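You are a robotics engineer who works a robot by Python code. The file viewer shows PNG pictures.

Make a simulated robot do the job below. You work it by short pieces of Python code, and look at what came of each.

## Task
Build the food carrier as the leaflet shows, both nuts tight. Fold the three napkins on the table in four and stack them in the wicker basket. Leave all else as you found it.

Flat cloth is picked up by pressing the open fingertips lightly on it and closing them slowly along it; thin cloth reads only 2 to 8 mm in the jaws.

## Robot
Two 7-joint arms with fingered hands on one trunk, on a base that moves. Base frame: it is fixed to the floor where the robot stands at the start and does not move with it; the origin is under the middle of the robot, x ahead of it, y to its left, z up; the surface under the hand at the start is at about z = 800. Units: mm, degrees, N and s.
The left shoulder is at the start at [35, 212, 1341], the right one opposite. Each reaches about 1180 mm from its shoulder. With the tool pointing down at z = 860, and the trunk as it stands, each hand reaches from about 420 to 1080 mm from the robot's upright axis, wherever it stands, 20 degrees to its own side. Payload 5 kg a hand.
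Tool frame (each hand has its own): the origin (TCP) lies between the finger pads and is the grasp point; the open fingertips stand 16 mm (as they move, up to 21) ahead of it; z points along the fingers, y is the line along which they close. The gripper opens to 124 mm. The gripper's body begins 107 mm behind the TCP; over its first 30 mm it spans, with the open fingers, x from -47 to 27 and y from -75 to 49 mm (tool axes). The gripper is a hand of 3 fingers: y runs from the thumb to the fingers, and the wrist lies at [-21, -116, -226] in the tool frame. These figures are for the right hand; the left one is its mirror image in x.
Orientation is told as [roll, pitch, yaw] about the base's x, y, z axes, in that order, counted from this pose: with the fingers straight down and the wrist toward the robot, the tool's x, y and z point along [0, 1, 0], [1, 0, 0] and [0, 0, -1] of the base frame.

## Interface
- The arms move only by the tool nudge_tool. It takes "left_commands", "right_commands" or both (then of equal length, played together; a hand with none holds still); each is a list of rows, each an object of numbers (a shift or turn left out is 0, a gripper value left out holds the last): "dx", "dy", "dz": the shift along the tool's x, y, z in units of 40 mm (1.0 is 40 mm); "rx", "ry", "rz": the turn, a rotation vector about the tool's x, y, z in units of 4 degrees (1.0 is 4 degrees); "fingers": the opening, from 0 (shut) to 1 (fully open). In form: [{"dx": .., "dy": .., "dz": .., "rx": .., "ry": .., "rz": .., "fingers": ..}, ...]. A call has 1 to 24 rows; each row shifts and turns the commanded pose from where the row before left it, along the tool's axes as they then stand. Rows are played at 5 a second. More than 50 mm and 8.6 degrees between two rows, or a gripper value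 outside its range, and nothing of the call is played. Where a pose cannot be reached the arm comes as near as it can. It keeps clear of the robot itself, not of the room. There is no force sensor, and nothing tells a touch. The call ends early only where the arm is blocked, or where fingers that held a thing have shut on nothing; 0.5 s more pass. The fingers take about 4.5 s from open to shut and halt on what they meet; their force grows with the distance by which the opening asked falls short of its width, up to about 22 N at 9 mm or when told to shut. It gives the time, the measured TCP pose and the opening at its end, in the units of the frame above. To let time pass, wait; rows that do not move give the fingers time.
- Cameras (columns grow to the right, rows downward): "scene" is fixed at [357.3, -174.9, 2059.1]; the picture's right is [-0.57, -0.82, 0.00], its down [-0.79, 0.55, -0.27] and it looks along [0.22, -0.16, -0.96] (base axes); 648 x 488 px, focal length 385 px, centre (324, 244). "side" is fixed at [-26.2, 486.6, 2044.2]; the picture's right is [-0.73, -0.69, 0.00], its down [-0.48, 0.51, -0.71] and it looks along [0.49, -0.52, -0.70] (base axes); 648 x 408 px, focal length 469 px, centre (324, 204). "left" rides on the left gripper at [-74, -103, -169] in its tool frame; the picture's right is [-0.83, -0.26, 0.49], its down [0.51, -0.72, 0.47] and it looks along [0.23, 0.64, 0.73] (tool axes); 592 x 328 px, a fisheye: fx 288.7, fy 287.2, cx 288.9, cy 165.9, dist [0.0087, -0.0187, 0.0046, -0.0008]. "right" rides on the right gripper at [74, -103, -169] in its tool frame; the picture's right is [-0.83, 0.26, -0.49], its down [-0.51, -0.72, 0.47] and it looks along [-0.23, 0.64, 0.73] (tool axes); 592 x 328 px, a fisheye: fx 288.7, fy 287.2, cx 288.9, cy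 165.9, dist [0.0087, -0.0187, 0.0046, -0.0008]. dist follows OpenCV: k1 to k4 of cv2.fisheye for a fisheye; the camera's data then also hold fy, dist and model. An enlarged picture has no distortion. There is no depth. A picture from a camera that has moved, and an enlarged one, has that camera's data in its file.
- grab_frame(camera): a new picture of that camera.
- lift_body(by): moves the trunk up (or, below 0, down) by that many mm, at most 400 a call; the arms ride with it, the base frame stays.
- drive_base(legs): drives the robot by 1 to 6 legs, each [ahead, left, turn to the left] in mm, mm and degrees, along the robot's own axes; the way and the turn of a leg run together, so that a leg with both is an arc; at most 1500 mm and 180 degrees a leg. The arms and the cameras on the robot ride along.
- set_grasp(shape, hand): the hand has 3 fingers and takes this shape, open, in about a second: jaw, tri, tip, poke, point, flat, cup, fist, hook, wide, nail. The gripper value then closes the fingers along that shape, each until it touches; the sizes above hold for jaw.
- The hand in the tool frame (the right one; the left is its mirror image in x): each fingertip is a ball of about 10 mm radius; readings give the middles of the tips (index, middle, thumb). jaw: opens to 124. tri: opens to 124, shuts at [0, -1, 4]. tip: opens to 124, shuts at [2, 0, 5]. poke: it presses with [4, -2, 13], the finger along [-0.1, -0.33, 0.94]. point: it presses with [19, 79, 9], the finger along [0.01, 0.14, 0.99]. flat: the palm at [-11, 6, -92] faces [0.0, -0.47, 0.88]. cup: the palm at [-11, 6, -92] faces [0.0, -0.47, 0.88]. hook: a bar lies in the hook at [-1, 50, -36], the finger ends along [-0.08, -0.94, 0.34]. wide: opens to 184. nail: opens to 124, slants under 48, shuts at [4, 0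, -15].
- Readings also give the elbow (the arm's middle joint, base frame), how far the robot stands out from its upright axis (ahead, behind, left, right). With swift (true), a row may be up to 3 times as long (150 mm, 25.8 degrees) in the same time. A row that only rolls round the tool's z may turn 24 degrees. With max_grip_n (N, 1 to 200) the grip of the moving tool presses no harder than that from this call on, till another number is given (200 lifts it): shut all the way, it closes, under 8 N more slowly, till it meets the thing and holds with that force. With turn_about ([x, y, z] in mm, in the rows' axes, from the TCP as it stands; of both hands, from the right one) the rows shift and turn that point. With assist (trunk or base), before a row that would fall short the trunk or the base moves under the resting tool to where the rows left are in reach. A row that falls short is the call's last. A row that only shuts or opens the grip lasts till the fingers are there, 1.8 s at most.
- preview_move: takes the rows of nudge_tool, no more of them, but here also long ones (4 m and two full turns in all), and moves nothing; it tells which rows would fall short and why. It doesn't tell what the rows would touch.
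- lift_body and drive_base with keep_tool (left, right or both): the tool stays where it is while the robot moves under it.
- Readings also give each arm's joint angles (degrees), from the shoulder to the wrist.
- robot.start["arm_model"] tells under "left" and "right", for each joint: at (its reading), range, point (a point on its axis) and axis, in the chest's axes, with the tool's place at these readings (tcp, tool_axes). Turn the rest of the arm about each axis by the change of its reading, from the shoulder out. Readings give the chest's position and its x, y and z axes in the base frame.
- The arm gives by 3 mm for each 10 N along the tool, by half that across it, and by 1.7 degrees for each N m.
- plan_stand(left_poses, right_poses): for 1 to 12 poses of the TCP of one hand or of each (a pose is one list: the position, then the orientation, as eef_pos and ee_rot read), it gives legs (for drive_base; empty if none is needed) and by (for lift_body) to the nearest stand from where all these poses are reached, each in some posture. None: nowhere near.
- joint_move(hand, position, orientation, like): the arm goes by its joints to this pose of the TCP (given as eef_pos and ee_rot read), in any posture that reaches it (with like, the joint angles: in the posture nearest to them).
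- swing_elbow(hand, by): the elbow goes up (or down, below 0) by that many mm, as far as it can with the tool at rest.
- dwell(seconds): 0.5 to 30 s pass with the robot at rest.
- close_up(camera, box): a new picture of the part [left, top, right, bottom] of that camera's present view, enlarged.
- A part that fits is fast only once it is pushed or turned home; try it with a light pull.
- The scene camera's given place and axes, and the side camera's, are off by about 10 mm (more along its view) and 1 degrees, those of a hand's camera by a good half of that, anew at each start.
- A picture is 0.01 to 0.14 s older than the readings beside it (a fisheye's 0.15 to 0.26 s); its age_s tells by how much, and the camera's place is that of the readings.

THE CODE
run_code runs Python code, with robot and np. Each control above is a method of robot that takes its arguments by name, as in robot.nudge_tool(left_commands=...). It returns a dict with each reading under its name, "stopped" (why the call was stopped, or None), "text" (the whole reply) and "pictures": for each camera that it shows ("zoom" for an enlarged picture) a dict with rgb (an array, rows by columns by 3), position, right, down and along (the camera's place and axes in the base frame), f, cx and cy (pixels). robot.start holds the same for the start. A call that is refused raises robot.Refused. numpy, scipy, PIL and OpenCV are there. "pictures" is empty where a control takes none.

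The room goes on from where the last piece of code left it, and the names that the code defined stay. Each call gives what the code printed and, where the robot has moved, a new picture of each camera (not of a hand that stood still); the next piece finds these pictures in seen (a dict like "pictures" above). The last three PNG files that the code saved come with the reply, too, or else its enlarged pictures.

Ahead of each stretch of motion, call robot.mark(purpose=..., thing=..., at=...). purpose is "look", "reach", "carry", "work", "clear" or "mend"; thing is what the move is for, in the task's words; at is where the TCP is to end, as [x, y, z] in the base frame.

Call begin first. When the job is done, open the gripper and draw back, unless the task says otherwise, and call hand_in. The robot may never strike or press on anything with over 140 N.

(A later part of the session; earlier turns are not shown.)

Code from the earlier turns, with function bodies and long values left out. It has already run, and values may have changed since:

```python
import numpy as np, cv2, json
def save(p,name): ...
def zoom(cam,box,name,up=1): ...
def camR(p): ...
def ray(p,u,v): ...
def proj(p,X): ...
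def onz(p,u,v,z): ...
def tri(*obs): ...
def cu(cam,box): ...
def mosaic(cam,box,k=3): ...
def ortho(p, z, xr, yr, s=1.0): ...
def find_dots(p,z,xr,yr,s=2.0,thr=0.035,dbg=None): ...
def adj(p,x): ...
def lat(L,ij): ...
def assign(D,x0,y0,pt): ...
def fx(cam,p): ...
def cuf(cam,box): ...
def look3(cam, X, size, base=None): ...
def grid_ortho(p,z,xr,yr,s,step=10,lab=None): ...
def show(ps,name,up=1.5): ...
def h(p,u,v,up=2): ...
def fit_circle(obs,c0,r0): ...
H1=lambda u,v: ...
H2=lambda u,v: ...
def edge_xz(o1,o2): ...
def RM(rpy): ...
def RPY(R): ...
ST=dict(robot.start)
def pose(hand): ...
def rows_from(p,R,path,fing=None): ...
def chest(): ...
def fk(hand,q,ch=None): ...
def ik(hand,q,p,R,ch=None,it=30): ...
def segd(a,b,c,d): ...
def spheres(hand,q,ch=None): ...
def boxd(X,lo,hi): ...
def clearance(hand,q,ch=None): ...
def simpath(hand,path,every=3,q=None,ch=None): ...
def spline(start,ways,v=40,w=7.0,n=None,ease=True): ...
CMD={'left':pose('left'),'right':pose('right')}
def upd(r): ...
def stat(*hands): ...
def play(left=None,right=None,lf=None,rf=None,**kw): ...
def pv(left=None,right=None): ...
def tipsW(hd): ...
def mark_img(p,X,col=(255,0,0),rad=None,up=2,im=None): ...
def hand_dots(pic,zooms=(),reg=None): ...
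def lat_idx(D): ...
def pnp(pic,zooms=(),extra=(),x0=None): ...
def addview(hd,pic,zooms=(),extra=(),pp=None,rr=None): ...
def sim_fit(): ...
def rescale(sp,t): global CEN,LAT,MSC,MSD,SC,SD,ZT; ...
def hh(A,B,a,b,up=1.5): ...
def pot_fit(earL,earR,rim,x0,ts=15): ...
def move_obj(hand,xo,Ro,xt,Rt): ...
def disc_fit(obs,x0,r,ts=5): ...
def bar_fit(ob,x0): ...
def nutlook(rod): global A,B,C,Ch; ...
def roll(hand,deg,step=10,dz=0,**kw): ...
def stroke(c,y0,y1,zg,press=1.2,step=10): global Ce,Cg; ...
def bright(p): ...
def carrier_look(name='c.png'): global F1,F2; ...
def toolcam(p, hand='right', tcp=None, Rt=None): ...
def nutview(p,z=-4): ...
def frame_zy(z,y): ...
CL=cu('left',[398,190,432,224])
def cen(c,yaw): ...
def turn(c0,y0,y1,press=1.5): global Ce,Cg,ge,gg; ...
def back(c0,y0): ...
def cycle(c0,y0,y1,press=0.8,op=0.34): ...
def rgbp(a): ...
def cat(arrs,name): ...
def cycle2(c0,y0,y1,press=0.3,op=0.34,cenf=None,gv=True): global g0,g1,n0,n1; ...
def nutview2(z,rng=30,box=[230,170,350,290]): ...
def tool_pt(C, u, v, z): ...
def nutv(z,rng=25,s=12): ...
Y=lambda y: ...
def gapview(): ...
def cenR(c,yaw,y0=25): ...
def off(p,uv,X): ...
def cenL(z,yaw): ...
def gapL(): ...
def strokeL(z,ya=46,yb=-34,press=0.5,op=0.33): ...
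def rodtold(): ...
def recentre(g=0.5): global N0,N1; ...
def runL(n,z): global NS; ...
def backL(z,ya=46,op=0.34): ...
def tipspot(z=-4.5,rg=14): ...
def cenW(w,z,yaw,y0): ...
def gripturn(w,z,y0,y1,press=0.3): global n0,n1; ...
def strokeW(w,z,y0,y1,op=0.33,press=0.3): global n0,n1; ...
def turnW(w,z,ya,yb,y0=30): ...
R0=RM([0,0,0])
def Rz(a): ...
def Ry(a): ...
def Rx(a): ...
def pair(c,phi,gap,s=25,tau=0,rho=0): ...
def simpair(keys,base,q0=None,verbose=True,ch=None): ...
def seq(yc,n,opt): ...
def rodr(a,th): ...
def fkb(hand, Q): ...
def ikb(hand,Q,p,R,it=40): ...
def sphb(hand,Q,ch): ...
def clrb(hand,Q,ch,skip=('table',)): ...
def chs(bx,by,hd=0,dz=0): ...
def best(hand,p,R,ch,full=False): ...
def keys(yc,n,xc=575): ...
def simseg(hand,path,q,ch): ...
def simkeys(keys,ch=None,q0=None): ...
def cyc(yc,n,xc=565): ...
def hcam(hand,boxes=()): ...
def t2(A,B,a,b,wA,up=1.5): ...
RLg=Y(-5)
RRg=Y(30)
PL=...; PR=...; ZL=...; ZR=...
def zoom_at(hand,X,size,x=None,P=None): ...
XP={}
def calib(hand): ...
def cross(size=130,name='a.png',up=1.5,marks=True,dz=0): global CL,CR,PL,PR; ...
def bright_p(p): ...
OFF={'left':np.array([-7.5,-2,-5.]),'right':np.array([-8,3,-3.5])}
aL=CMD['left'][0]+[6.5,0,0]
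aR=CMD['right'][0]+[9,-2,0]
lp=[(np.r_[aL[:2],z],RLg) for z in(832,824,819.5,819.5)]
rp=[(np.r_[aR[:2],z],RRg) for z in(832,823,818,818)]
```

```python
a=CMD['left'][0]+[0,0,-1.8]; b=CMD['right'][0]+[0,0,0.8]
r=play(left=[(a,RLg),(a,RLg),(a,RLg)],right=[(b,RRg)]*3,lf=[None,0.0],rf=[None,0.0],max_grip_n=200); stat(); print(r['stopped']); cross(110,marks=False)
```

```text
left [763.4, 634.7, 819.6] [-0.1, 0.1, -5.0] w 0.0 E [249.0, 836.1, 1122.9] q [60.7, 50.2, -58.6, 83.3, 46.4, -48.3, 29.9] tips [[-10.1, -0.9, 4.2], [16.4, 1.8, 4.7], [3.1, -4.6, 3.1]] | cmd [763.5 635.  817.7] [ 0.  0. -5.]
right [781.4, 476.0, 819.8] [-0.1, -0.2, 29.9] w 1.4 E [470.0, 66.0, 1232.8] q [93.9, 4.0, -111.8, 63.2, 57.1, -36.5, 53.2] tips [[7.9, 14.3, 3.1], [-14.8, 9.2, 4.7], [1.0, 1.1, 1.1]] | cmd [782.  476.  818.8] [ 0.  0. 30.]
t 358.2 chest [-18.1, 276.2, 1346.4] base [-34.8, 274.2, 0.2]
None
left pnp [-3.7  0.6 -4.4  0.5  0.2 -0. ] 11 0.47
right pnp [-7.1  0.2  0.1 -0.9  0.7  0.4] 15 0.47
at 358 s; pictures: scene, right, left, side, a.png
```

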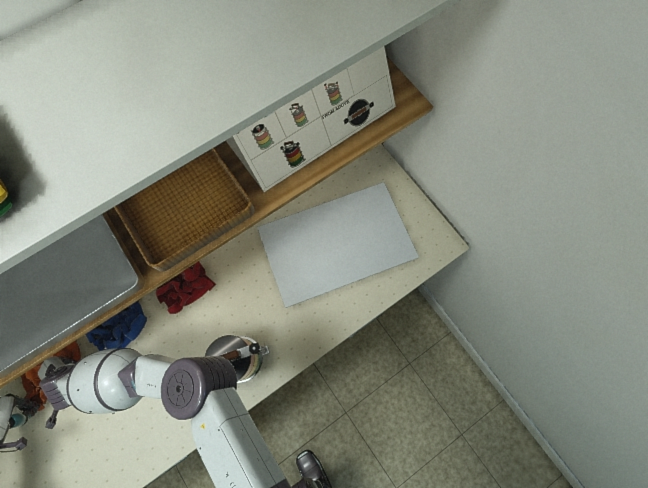

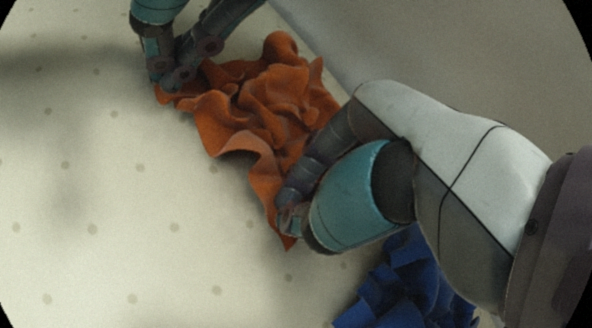

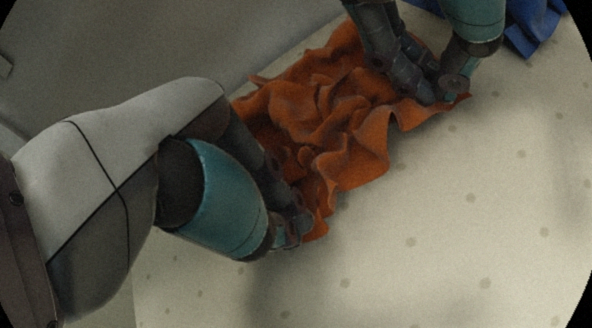

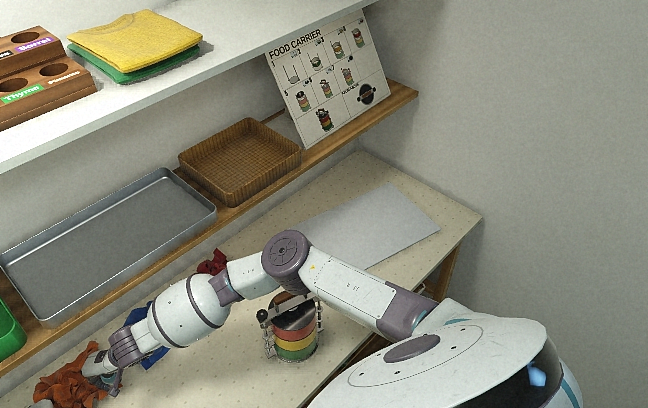

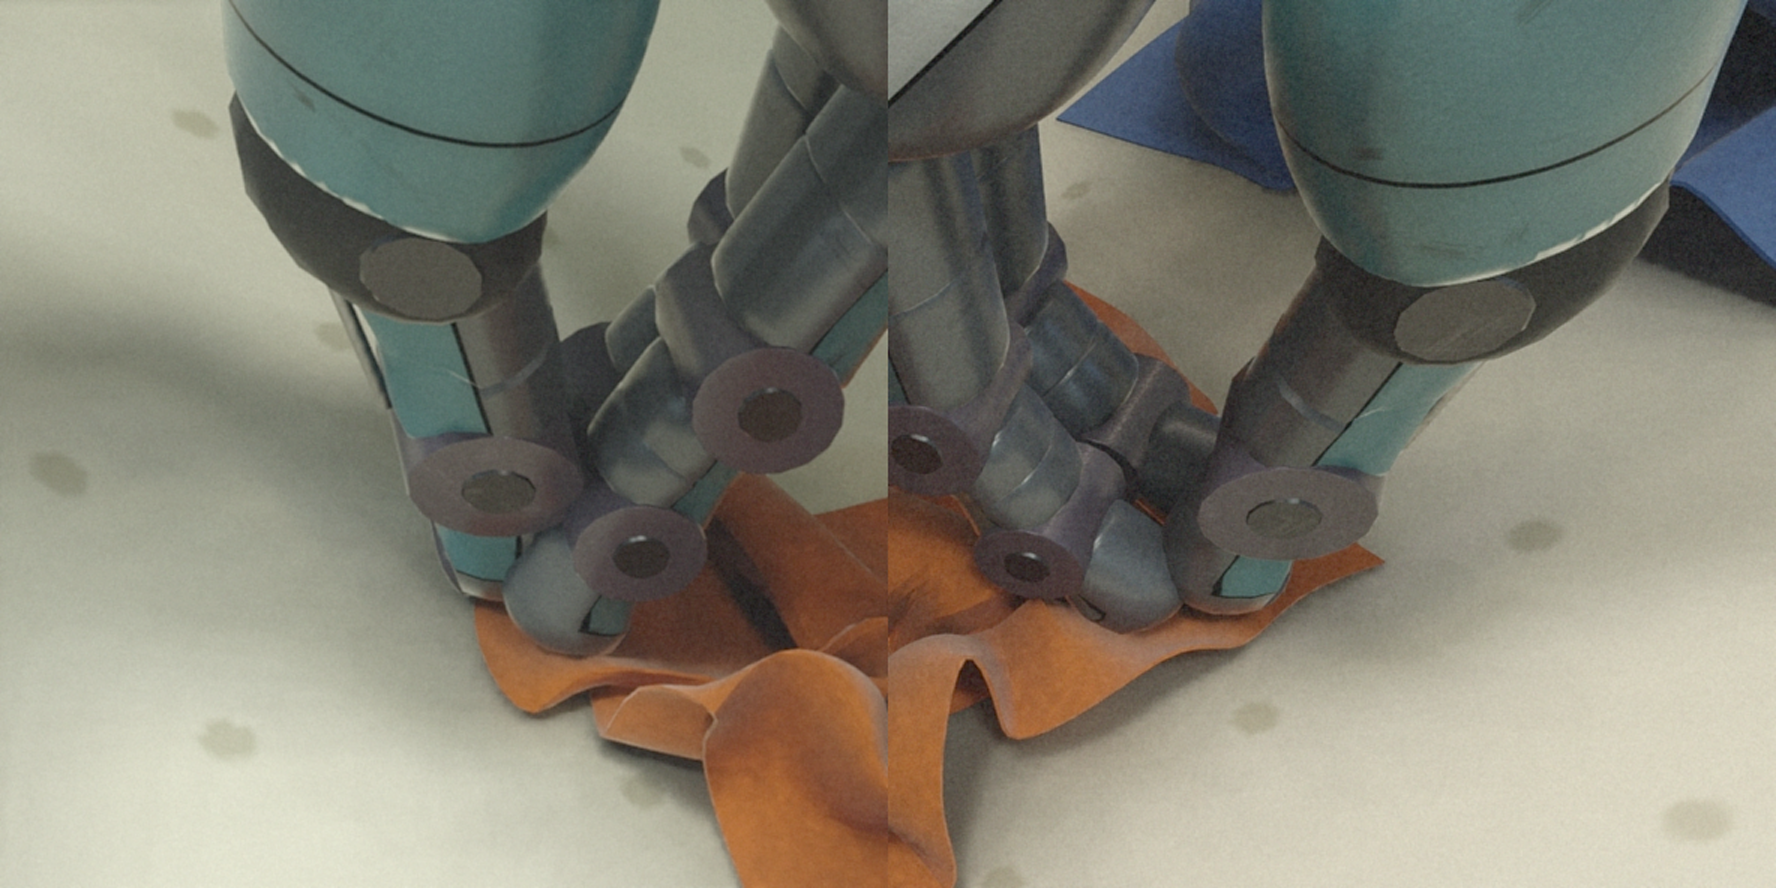

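```python
robot.mark(purpose='carry',thing='orange napkin',at=[770,470,838])
a=CMD['left'][0]; b=CMD['right'][0]
r=play(left=[(a+[-2,1,8],RLg),(a+[-8,4,19],RLg),(a+[-8,4,19],RLg)],right=[(b+[-2,-1,8],RRg),(b+[-8,-4,18],RRg),(b+[-8,-4,18],RRg)]); stat(); print(r['stopped']); cross(120,marks=False,dz=-10)
```

```text
left [755.6, 638.5, 836.9] [-0.1, 0.0, -5.0] w 0.0 E [242.1, 846.0, 1131.0] q [60.8, 51.9, -58.1, 86.0, 46.8, -49.7, 30.5] tips [[-10.4, 5.8, 5.1], [16.1, 5.6, 5.0], [3.7, -5.7, 1.9]] | cmd [755.5 639.  836.7] [ 0.  0. -5.]
right [774.2, 472.9, 836.2] [-0.1, -0.1, 29.9] w 1.4 E [471.9, 55.0, 1246.9] q [95.6, 5.3, -112.1, 66.7, 56.8, -37.7, 55.1] tips [[7.9, 14.3, 3.1], [-14.8, 9.2, 4.7], [1.0, 1.1, 1.1]] | cmd [774.  472.  836.8] [ 0.  0. 30.]
t 360.2 chest [-17.6, 276.2, 1346.8] base [-34.8, 274.2, 0.2]
None
left pnp [-3.1  0.6 -4.3  0.5  0.4 -0. ] 13 0.49
right pnp [-7.2 -0.7  1.  -1.   0.8  0.4] 17 0.42
at 360 s; pictures: scene, right, left, side, a.png
```

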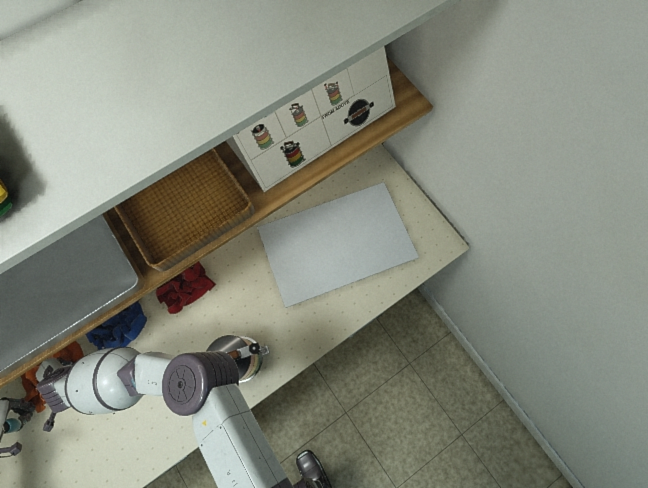

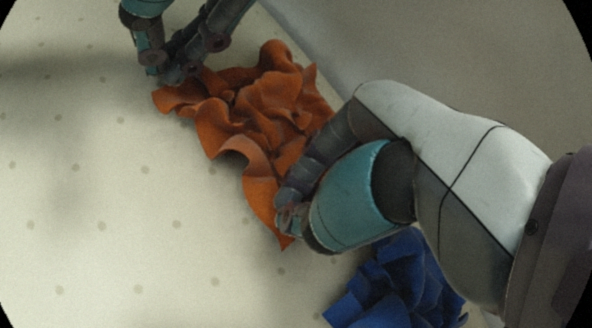

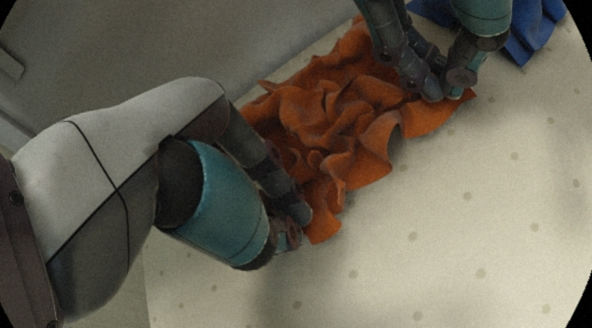

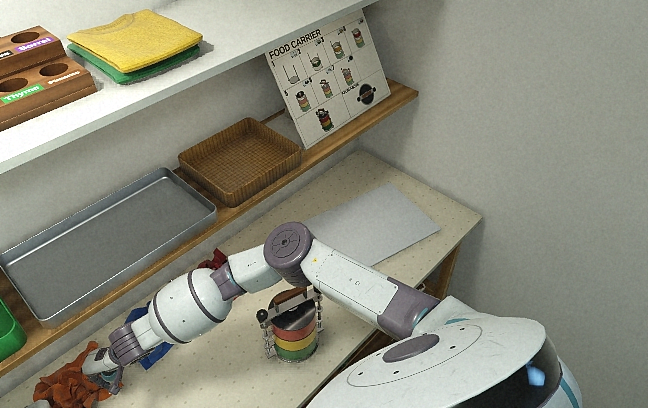

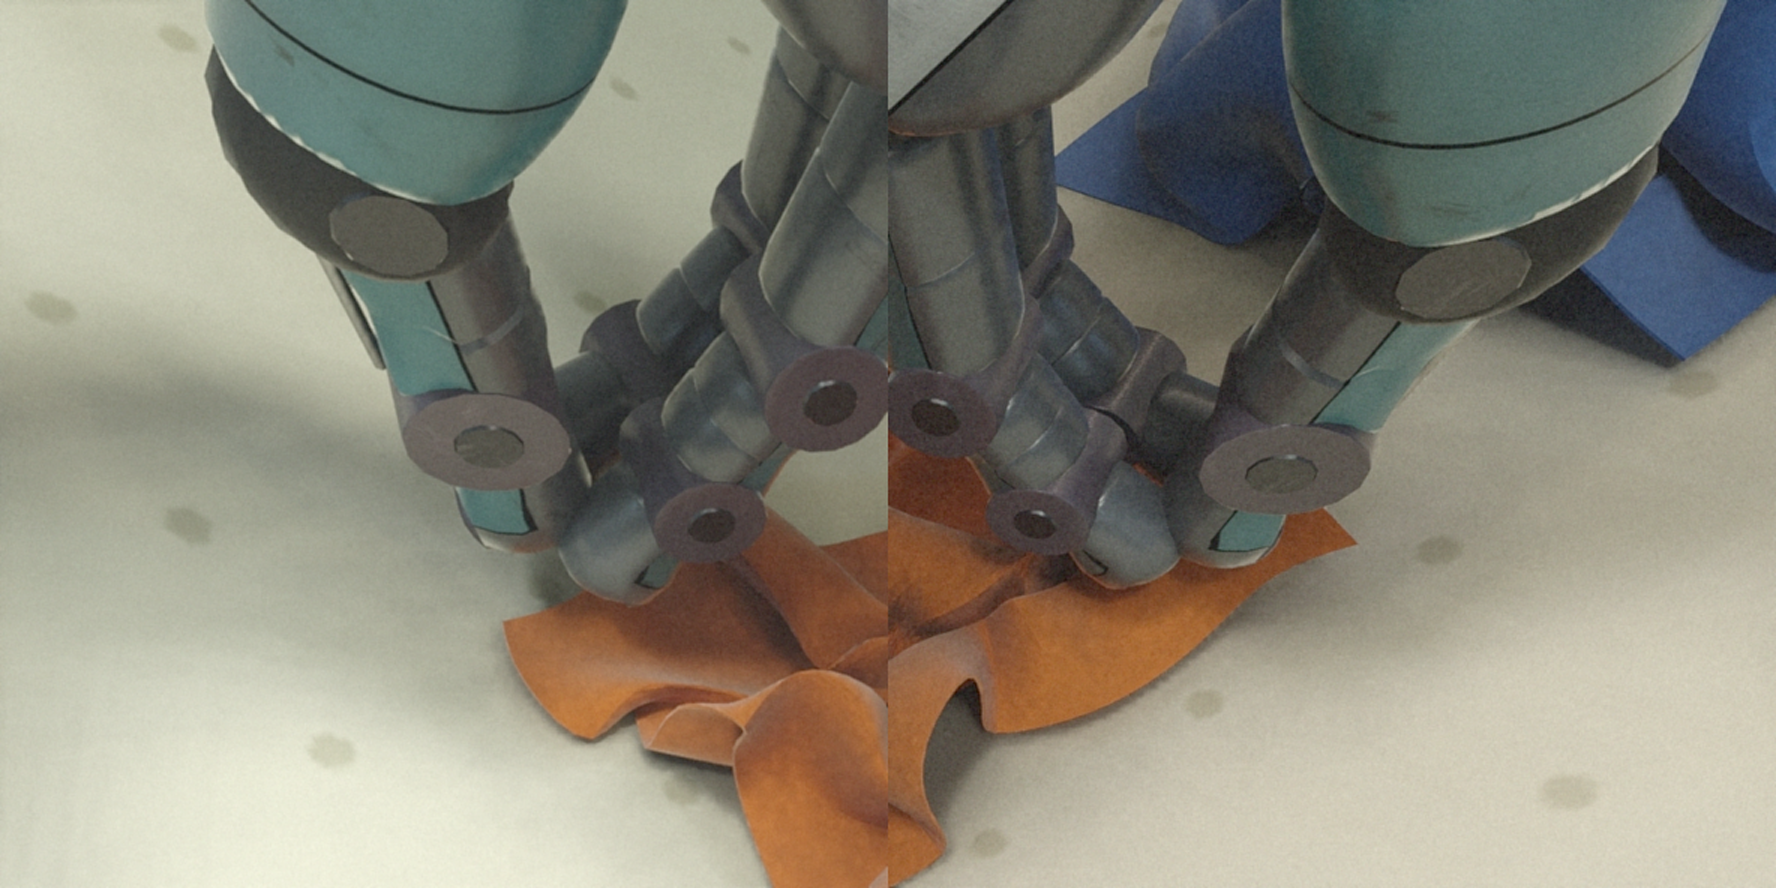

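```python
ZR=adj(cu('right',[240,170,340,270]),XP['right']); CR2=zoom_at('left',pose('right')[0]+[-10,0,-15],70,XP['left'])
Sd=look3('side',[770,475,815],130)
show([bright_p(ZR),bright_p(CR2)],'a.png',1.5); show([Sd],'b.png',1.5)
```

```text
at 360 s; pictures: a.png, b.png
```

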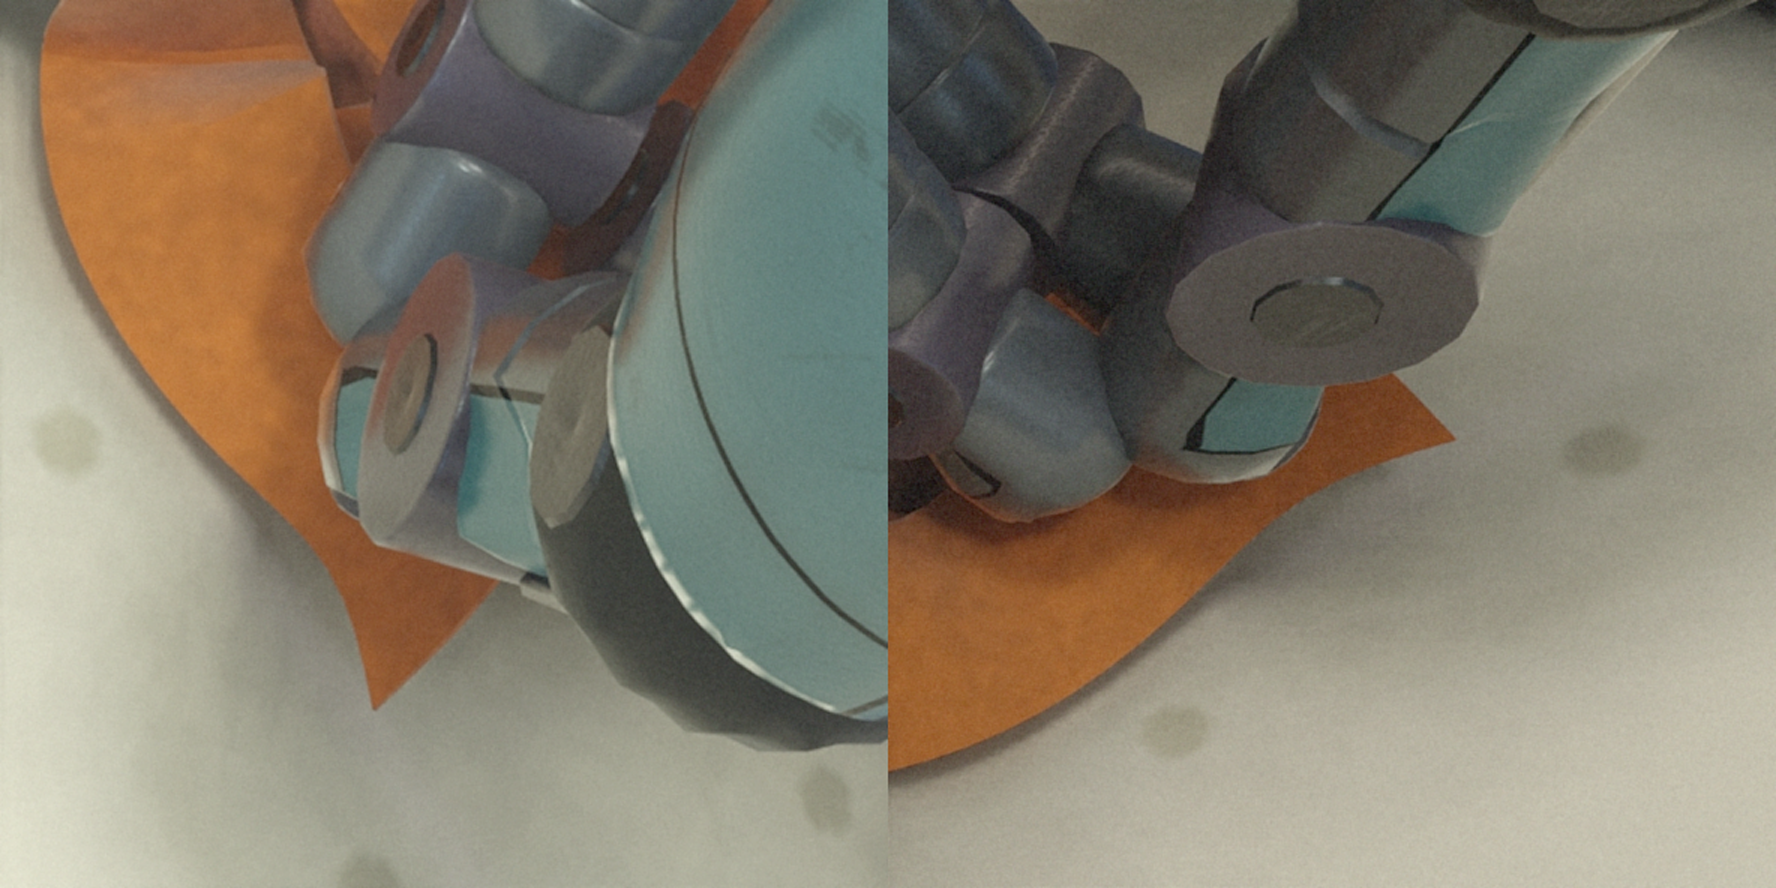

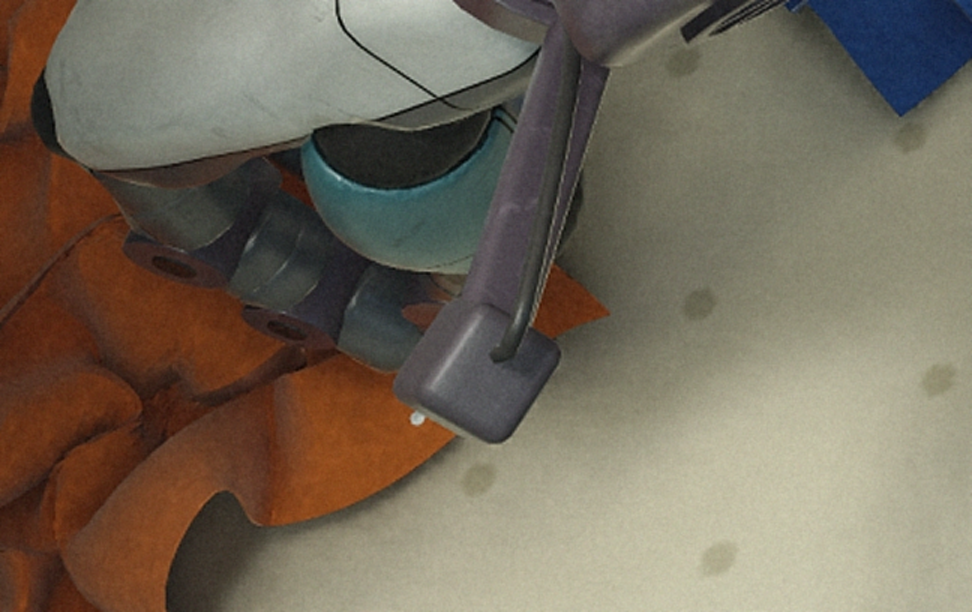

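```python
print(tri(h(ZR,374,710,1.5),h(CR2,1456-888,439,1.5)), tri(h(ZR,374,710,1.5),h(Sd,609,315,1.5)))
print(tri(h(ZR,320,555,1.5),h(CR2,1270-888,522,1.5)))
print(tipsW('right')+OFF['right'])
```

```text
(array([756.24, 456.69, 809.89]), [0.3, 0.3]) (array([754.41, 457.21, 812.91]), [0.4, 0.4])
(array([765.41, 470.14, 801.98]), [0.5, 0.5])
[[774.67 489.87 829.61]
 [781.56 467.65 828.04]
 [766.66 477.31 831.6 ]]
at 360 s; pictures: none, as the robot has not moved
```

```python
ZL=adj(cu('left',[232,120,412,300]),XP['left']); CL2=zoom_at('right',[765,625,808],110,XP['right'])
show([bright_p(ZL),bright_p(CL2)],'a.png',1.5)
Sa=look3('scene',[770,600,810],200)
cat([grid_ortho(bright_p(CL2),806,(720,830),(570,680),5,10,20),grid_ortho(bright_p(zoom_at('left',[780,480,806],130,XP['left'])),805,(730,840),(430,540),5,10,20)],'b.png')
```

```text
at 360 s; pictures: a.png, b.png
```

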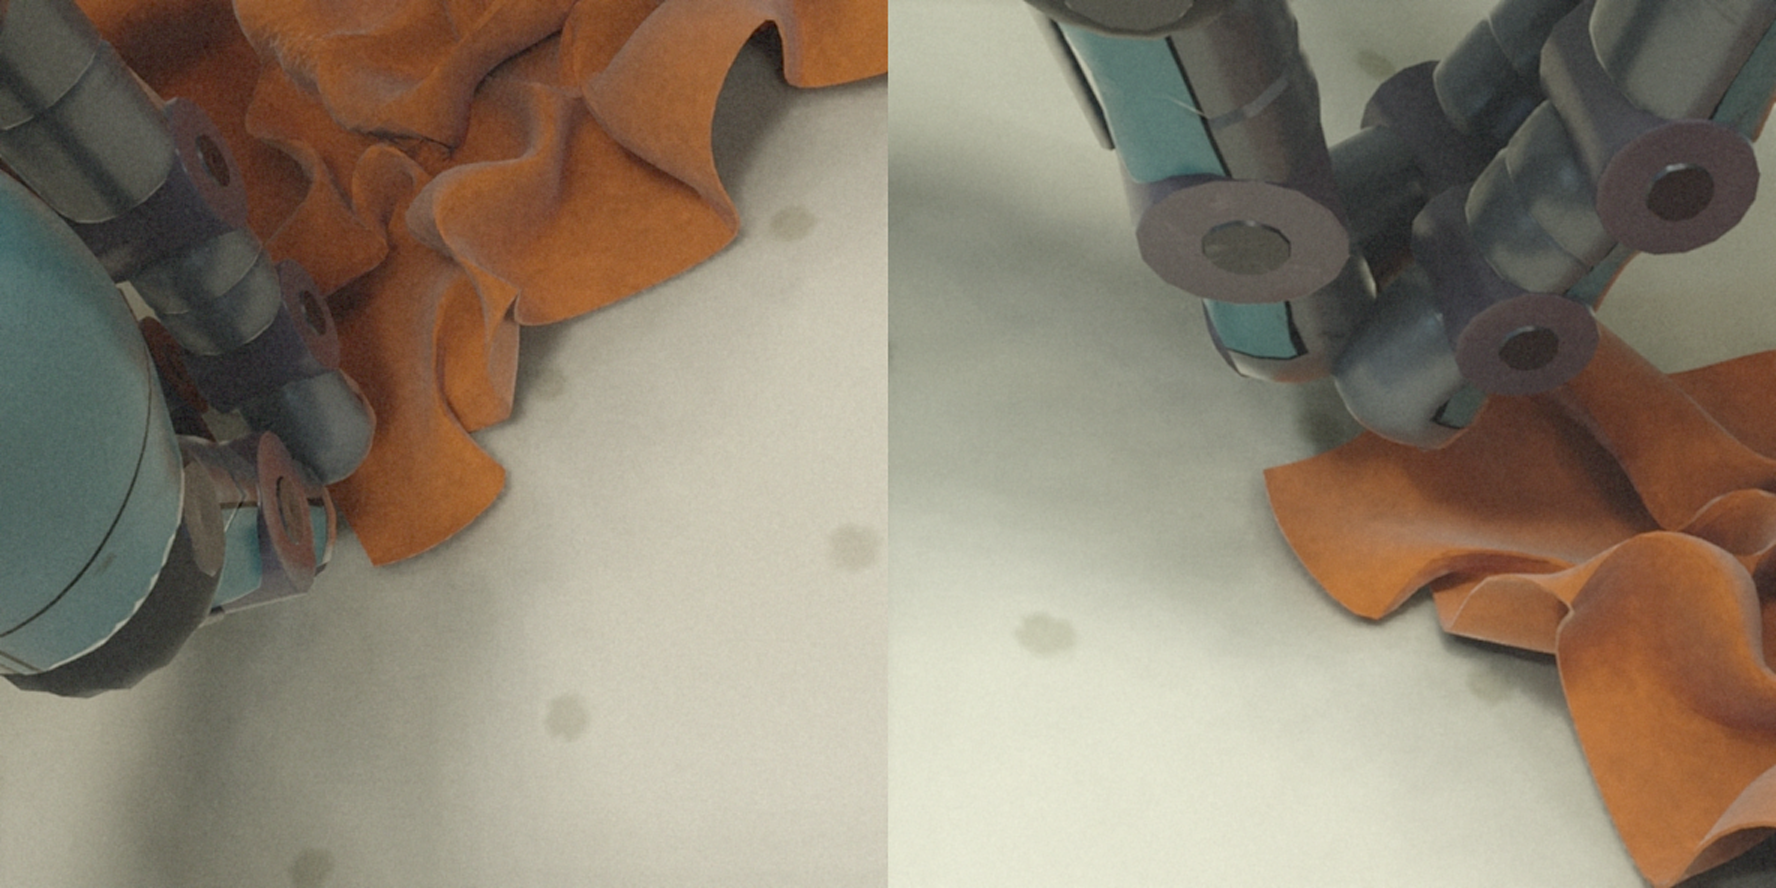

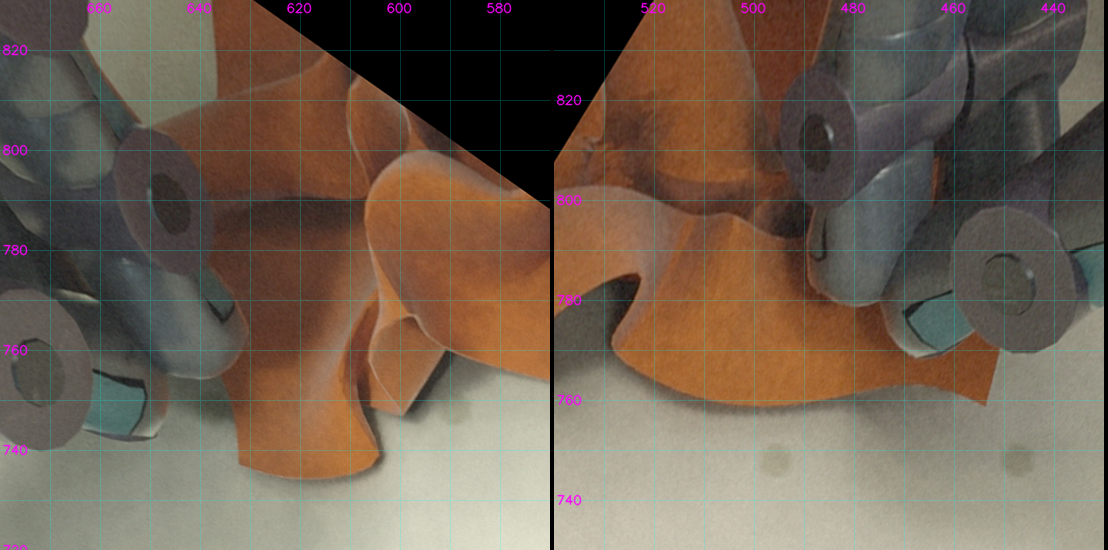

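```python
def RT(yaw,th,rho=0): return Rz(yaw)@Ry(-th)@Rx(rho)@R0
TH=np.array([0,-32,3.5])
def at_thumb(X,R,th=TH): return (np.array(X,float)-R@th,R)
robot.mark(purpose='mend',thing='orange napkin',at=[800,481,822])
tl=np.array([748.5,626]); tr=np.array([773,465.])
RLa=RT(-5,8); RRa=RT(30,8)
l1=at_thumb(np.r_[tl,832],RLa); r1=at_thumb(np.r_[tr,832],RRa); print(l1[0],r1[0])
lp=spline(CMD['left'],[l1],v=12,w=4,n=4); rp=spline(CMD['right'],[r1],v=12,w=4,n=4)
lp+=[at_thumb(np.r_[tl,z],RLa) for z in(824,817,813.5,813.5)]; rp+=[at_thumb(np.r_[tr,z],RRa) for z in(824,818,814.5,814.5)]
print(simseg('right',rp,ST['right_joint angles'],chest())[1])
if pv(left=lp,right=rp):
    r=play(left=lp,right=rp,lf=[0.32],rf=[0.32]); stat(); print(tipsW('left'),tipsW('right')); cross(120,marks=False)
```

```text
[779.58 623.28 839.92] [800.02 480.6  839.92]
err   0 clr   27 shelf   @0/8 mg  28 j2 q [92, 5, -111, 64, 43, -32, 64] E [466, 54, 1220]
every row is in reach
left fingertips at the last pose, as now bent (base frame): [[786.0, 613.0, 817.0], [788.0, 639.0, 817.0], [774.0, 627.0, 819.0]]
right fingertips at the last pose, as now bent (base frame): [[808.0, 495.0, 821.0], [816.0, 473.0, 819.0], [800.0, 483.0, 821.0]]
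left [779.2, 623.3, 824.0] [-0.1, -7.6, -5.0] w 39.8 E [240.9, 836.0, 1112.9] q [58.4, 50.1, -57.5, 84.9, 38.0, -42.0, 35.8] tips [[-9.3, 29.6, 5.2], [16.1, 30.0, 4.8], [0.2, -30.8, 2.7]] | cmd [779.6 623.3 821.4] [ 0. -8. -5.]
right [799.0, 481.0, 824.9] [0.1, -7.8, 29.9] w 40.8 E [466.9, 55.0, 1223.0] q [92.6, 5.3, -111.1, 64.4, 43.5, -32.6, 63.4] tips [[8.3, 28.7, 4.0], [-15.8, 29.8, 4.7], [0.4, -30.3, 3.3]] | cmd [800.  480.6 822.4] [ 0. -8. 30.]
t 362.3 chest [-18.6, 275.8, 1346.3] base [-34.8, 274.2, 0.2]
[[808.3  611.41 822.78]
 [810.86 636.68 823.18]
 [749.16 626.12 817.25]] [[819.98 502.65 824.85]
 [833.02 482.35 824.26]
 [773.16 466.61 817.52]]
left pnp [-2.8  0.3 -3.9  0.5  0.5  0. ] 7 0.46
right pnp [-7.6 -0.2 -0.2 -0.9  0.6  0.4] 16 0.34
at 362 s; pictures: scene, right, left, side, a.png
```

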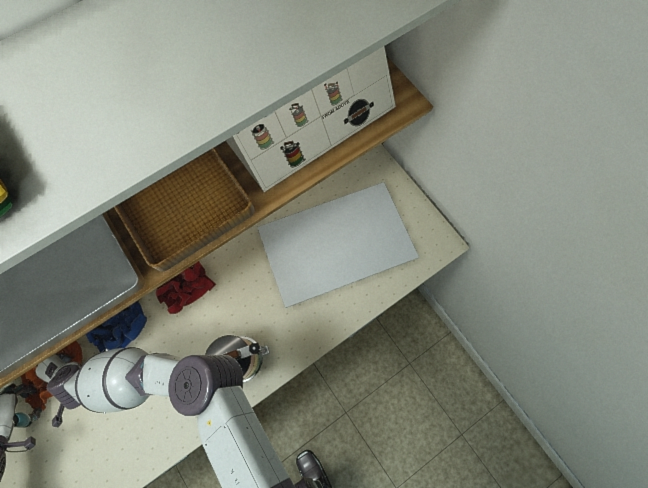

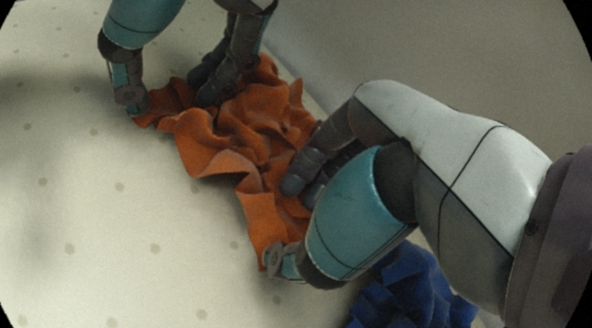

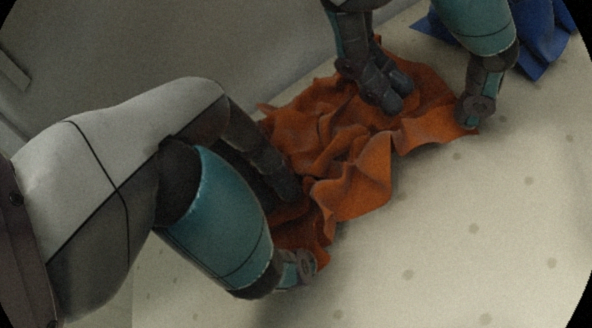

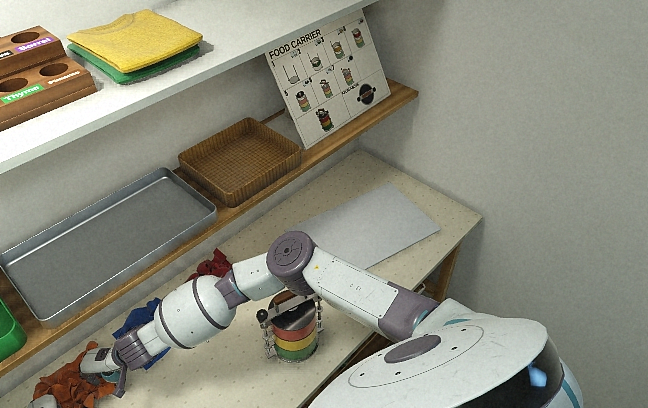

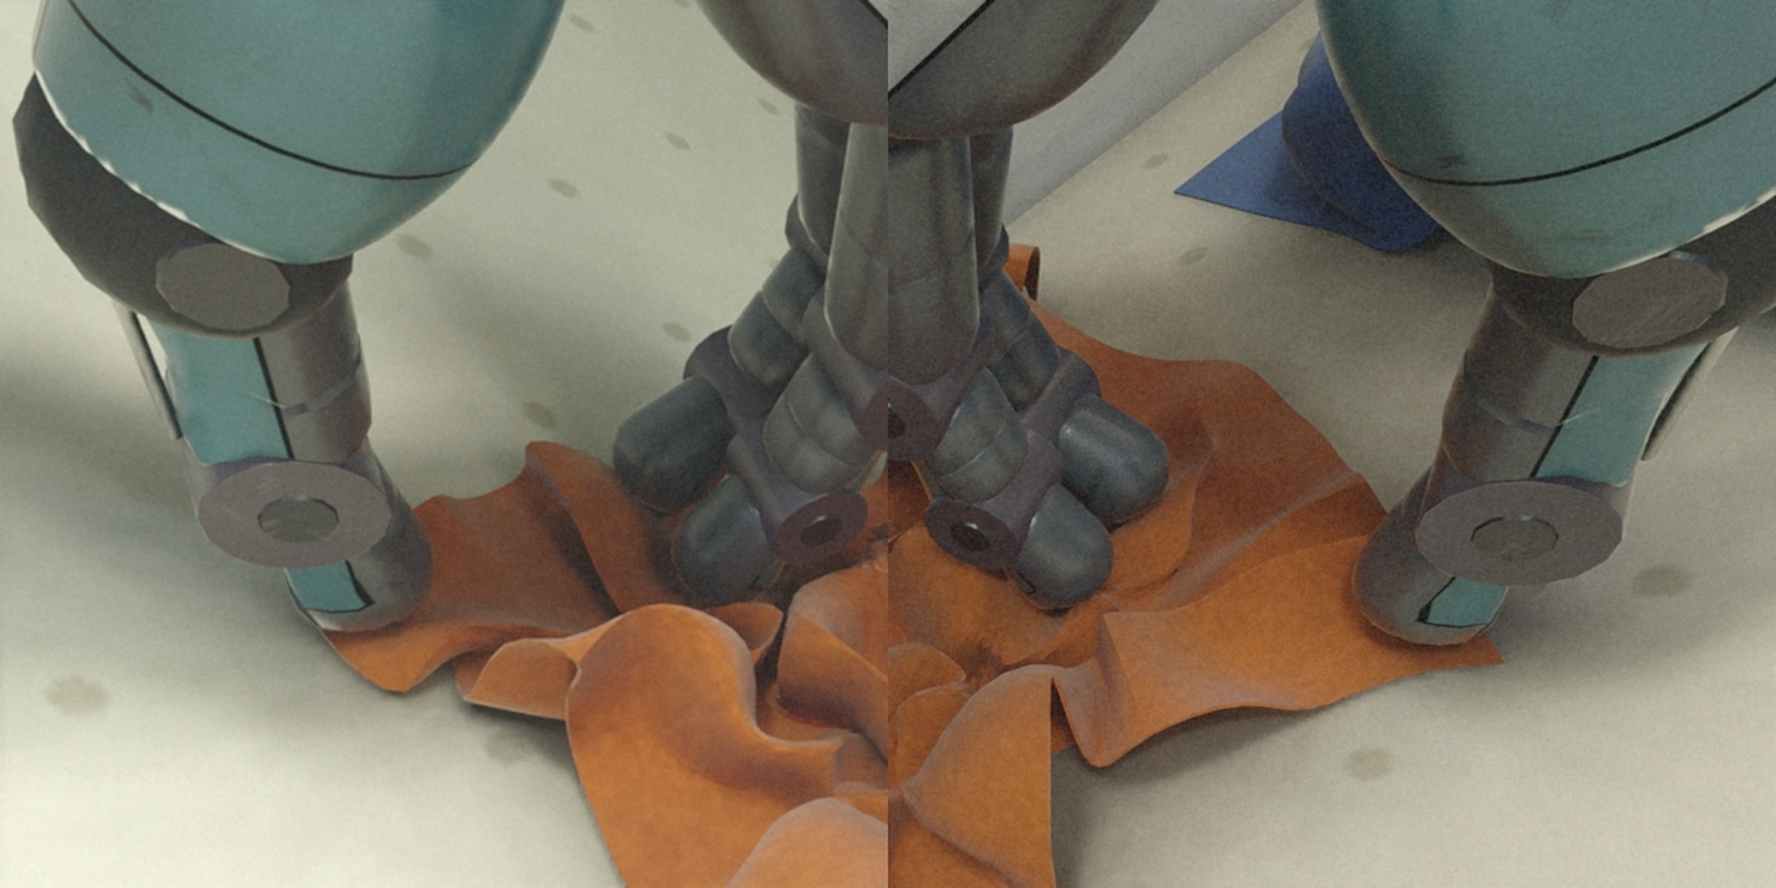

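```python
robot.mark(purpose='work',thing='orange napkin',at=[775,465,826])
dl=np.array([-27,13.]); dr=np.array([-25,-16.])
lp=[at_thumb(np.r_[tl+dl*s,815.3],RT(-5,th)) for s,th in[(0,13),(0.25,16),(0.6,16),(1,14),(1,14)]]
rp=[at_thumb(np.r_[tr+dr*s,815.6],RT(30,th)) for s,th in[(0,13),(0.25,16),(0.6,16),(1,14),(1,14)]]
r=play(left=lp,right=rp); stat(); print(tipsW('left'),tipsW('right')); cross(130,marks=False)
```

```text
left [751.0, 636.0, 827.5] [0.1, -14.2, -5.0] w 40.8 E [195.1, 860.1, 1107.0] q [51.1, 54.2, -53.2, 91.7, 27.7, -36.9, 43.7] tips [[-9.3, 29.6, 5.2], [16.1, 30.0, 4.8], [0.1, -30.9, 3.6]] | cmd [751.6 636.4 826.4] [ -0. -14.  -5.]
right [773.4, 465.4, 828.0] [0.3, -14.0, 29.8] w 39.8 E [455.9, 3.0, 1199.1] q [89.2, 11.6, -107.0, 74.8, 24.3, -35.7, 75.4] tips [[8.4, 29.2, 5.4], [-15.8, 29.8, 4.7], [0.4, -30.3, 3.3]] | cmd [774.2 464.1 826.7] [  0. -14.  30.]
t 363.6 chest [-17.8, 276.0, 1346.5] base [-34.8, 274.2, 0.2]
[[780.05 624.13 829.7 ]
 [782.54 649.41 830.23]
 [722.05 638.64 816.43]] [[794.92 487.44 829.87]
 [807.34 466.66 830.57]
 [748.37 451.55 817.47]]
left pnp [-3.   0.5 -2.7  0.5  0.6  0. ] 8 0.46
right pnp [-8.3 -0.9 -0.9 -0.9  0.4  0.3] 14 0.44
at 364 s; pictures: scene, right, left, side, a.png
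```

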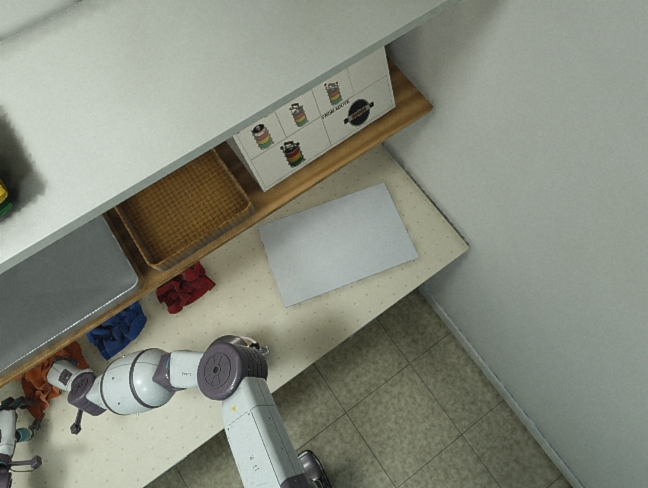

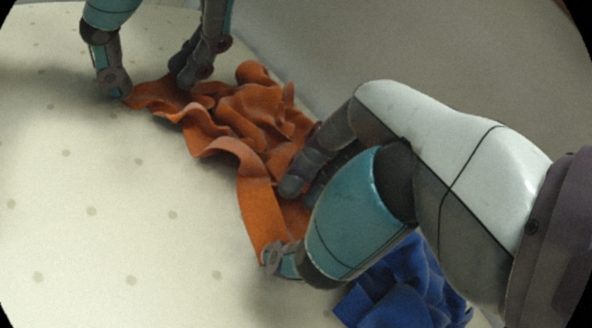

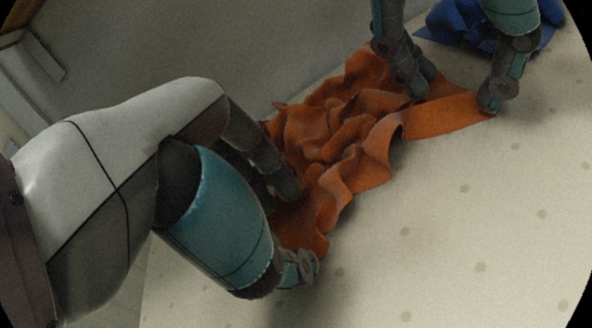

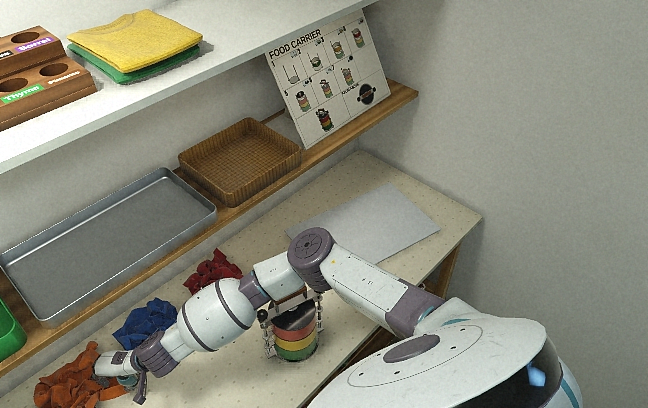

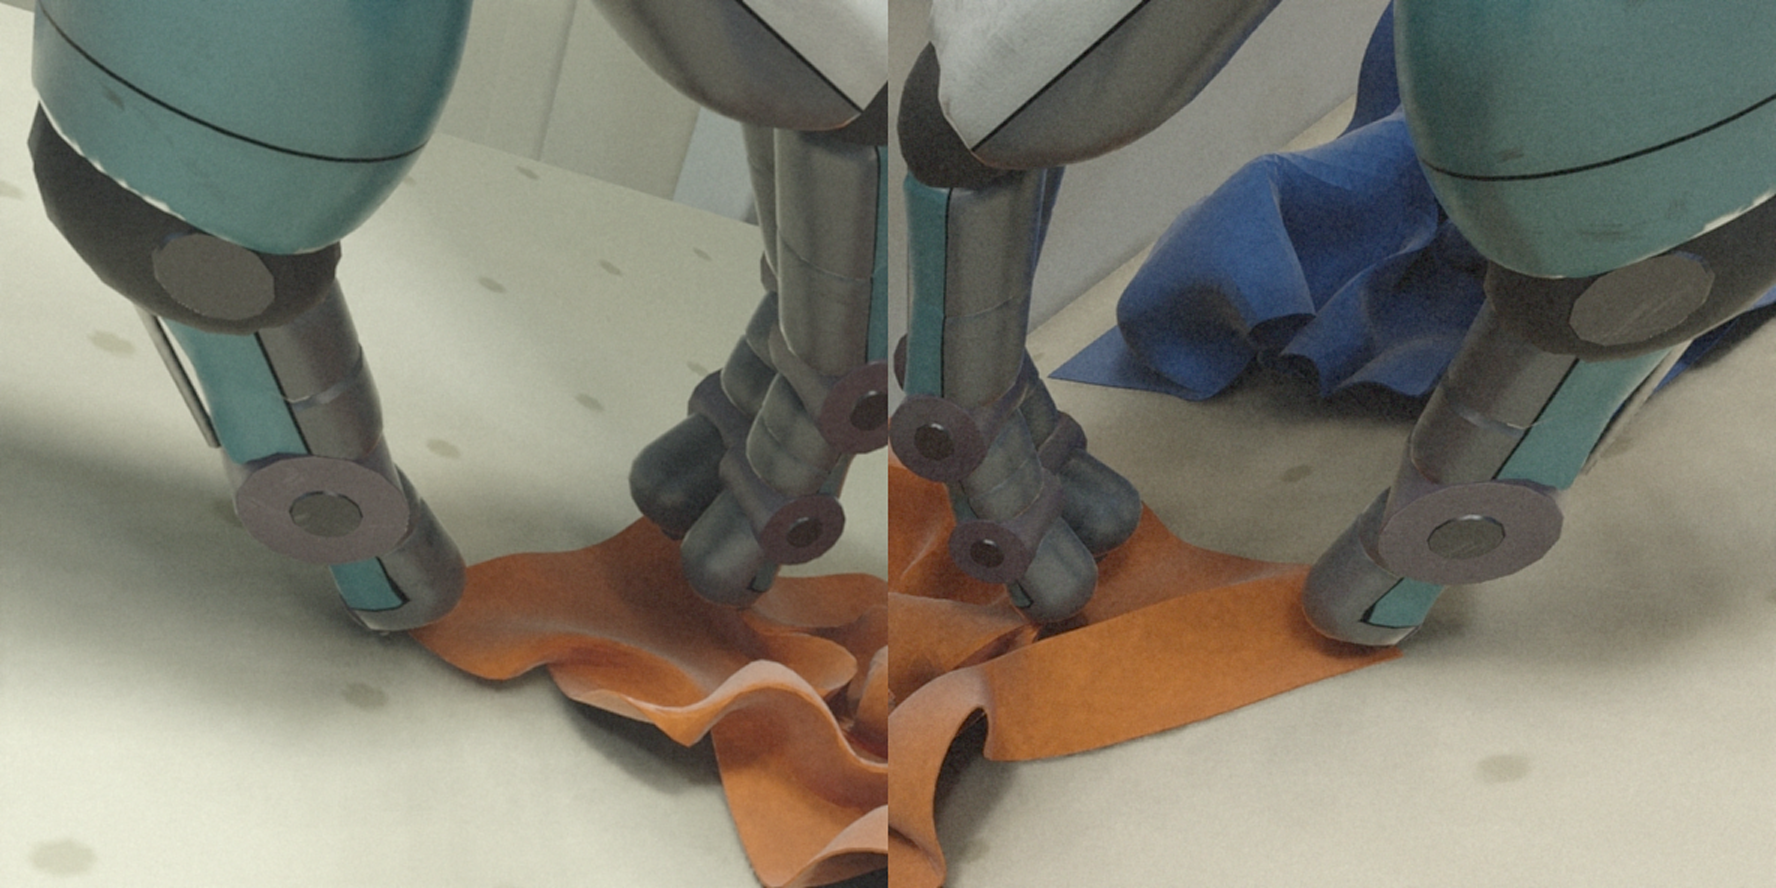

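```python
tl2=tl+dl+[6,-4]; tr2=tr+dr+[2,1]
RLb=RT(-5,2); RRb=RT(30,2)
lp=[at_thumb(np.r_[tl+dl+[2,-1],819.5],RT(-5,8)),at_thumb(np.r_[tl2,817],RLb),at_thumb(np.r_[tl2,814.2],RLb)]
rp=[at_thumb(np.r_[tr+dr+[1,0],816.5],RT(30,8)),at_thumb(np.r_[tr2,815.5],RRb),at_thumb(np.r_[tr2,814.6],RRb)]
r=play(left=lp+[lp[-1]]*5,right=rp+[rp[-1]]*5,lf=[None]*3+[0.28,0.24,0.20,0.16,0.13],rf=[None]*3+[0.28,0.24,0.20,0.16,0.13]); stat(); print(tipsW('left'),tipsW('right')); cross(120,marks=False)
```

```text
left [759.4, 632.5, 819.8] [0.2, -2.0, -4.9] w 16.7 E [241.0, 842.0, 1124.8] q [59.9, 51.3, -59.4, 85.3, 43.4, -46.4, 33.2] tips [[-9.0, 11.2, 2.9], [16.2, 18.0, 2.8], [-1.2, -7.6, -0.3]] | cmd [759.2 632.2 818.8] [ 0. -2. -5.]
right [777.5, 467.1, 819.4] [-0.2, -2.2, 29.8] w 15.0 E [470.0, 50.9, 1238.0] q [94.4, 5.7, -113.4, 66.4, 52.0, -35.2, 59.0] tips [[7.6, 10.4, 3.5], [-14.5, 16.8, 2.5], [1.6, -9.7, 1.6]] | cmd [777.6 465.9 819.2] [-0. -2. 30.]
t 367.0 chest [-17.9, 276.2, 1347.1] base [-34.8, 274.2, 0.2]
[[769.89 622.58 817.26]
 [778.8  647.11 817.69]
 [751.72 631.95 819.83]] [[782.86 478.92 816.28]
 [799.36 462.9  817.6 ]
 [768.35 463.7  817.42]]
left pnp [-3.6  0.4 -4.5  0.5  0.3  0. ] 11 0.51
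right pnp [-6.8 -0.4 -0.3 -0.9  0.8  0.4] 15 0.58
at 368 s; pictures: scene, right, left, side, a.png
```

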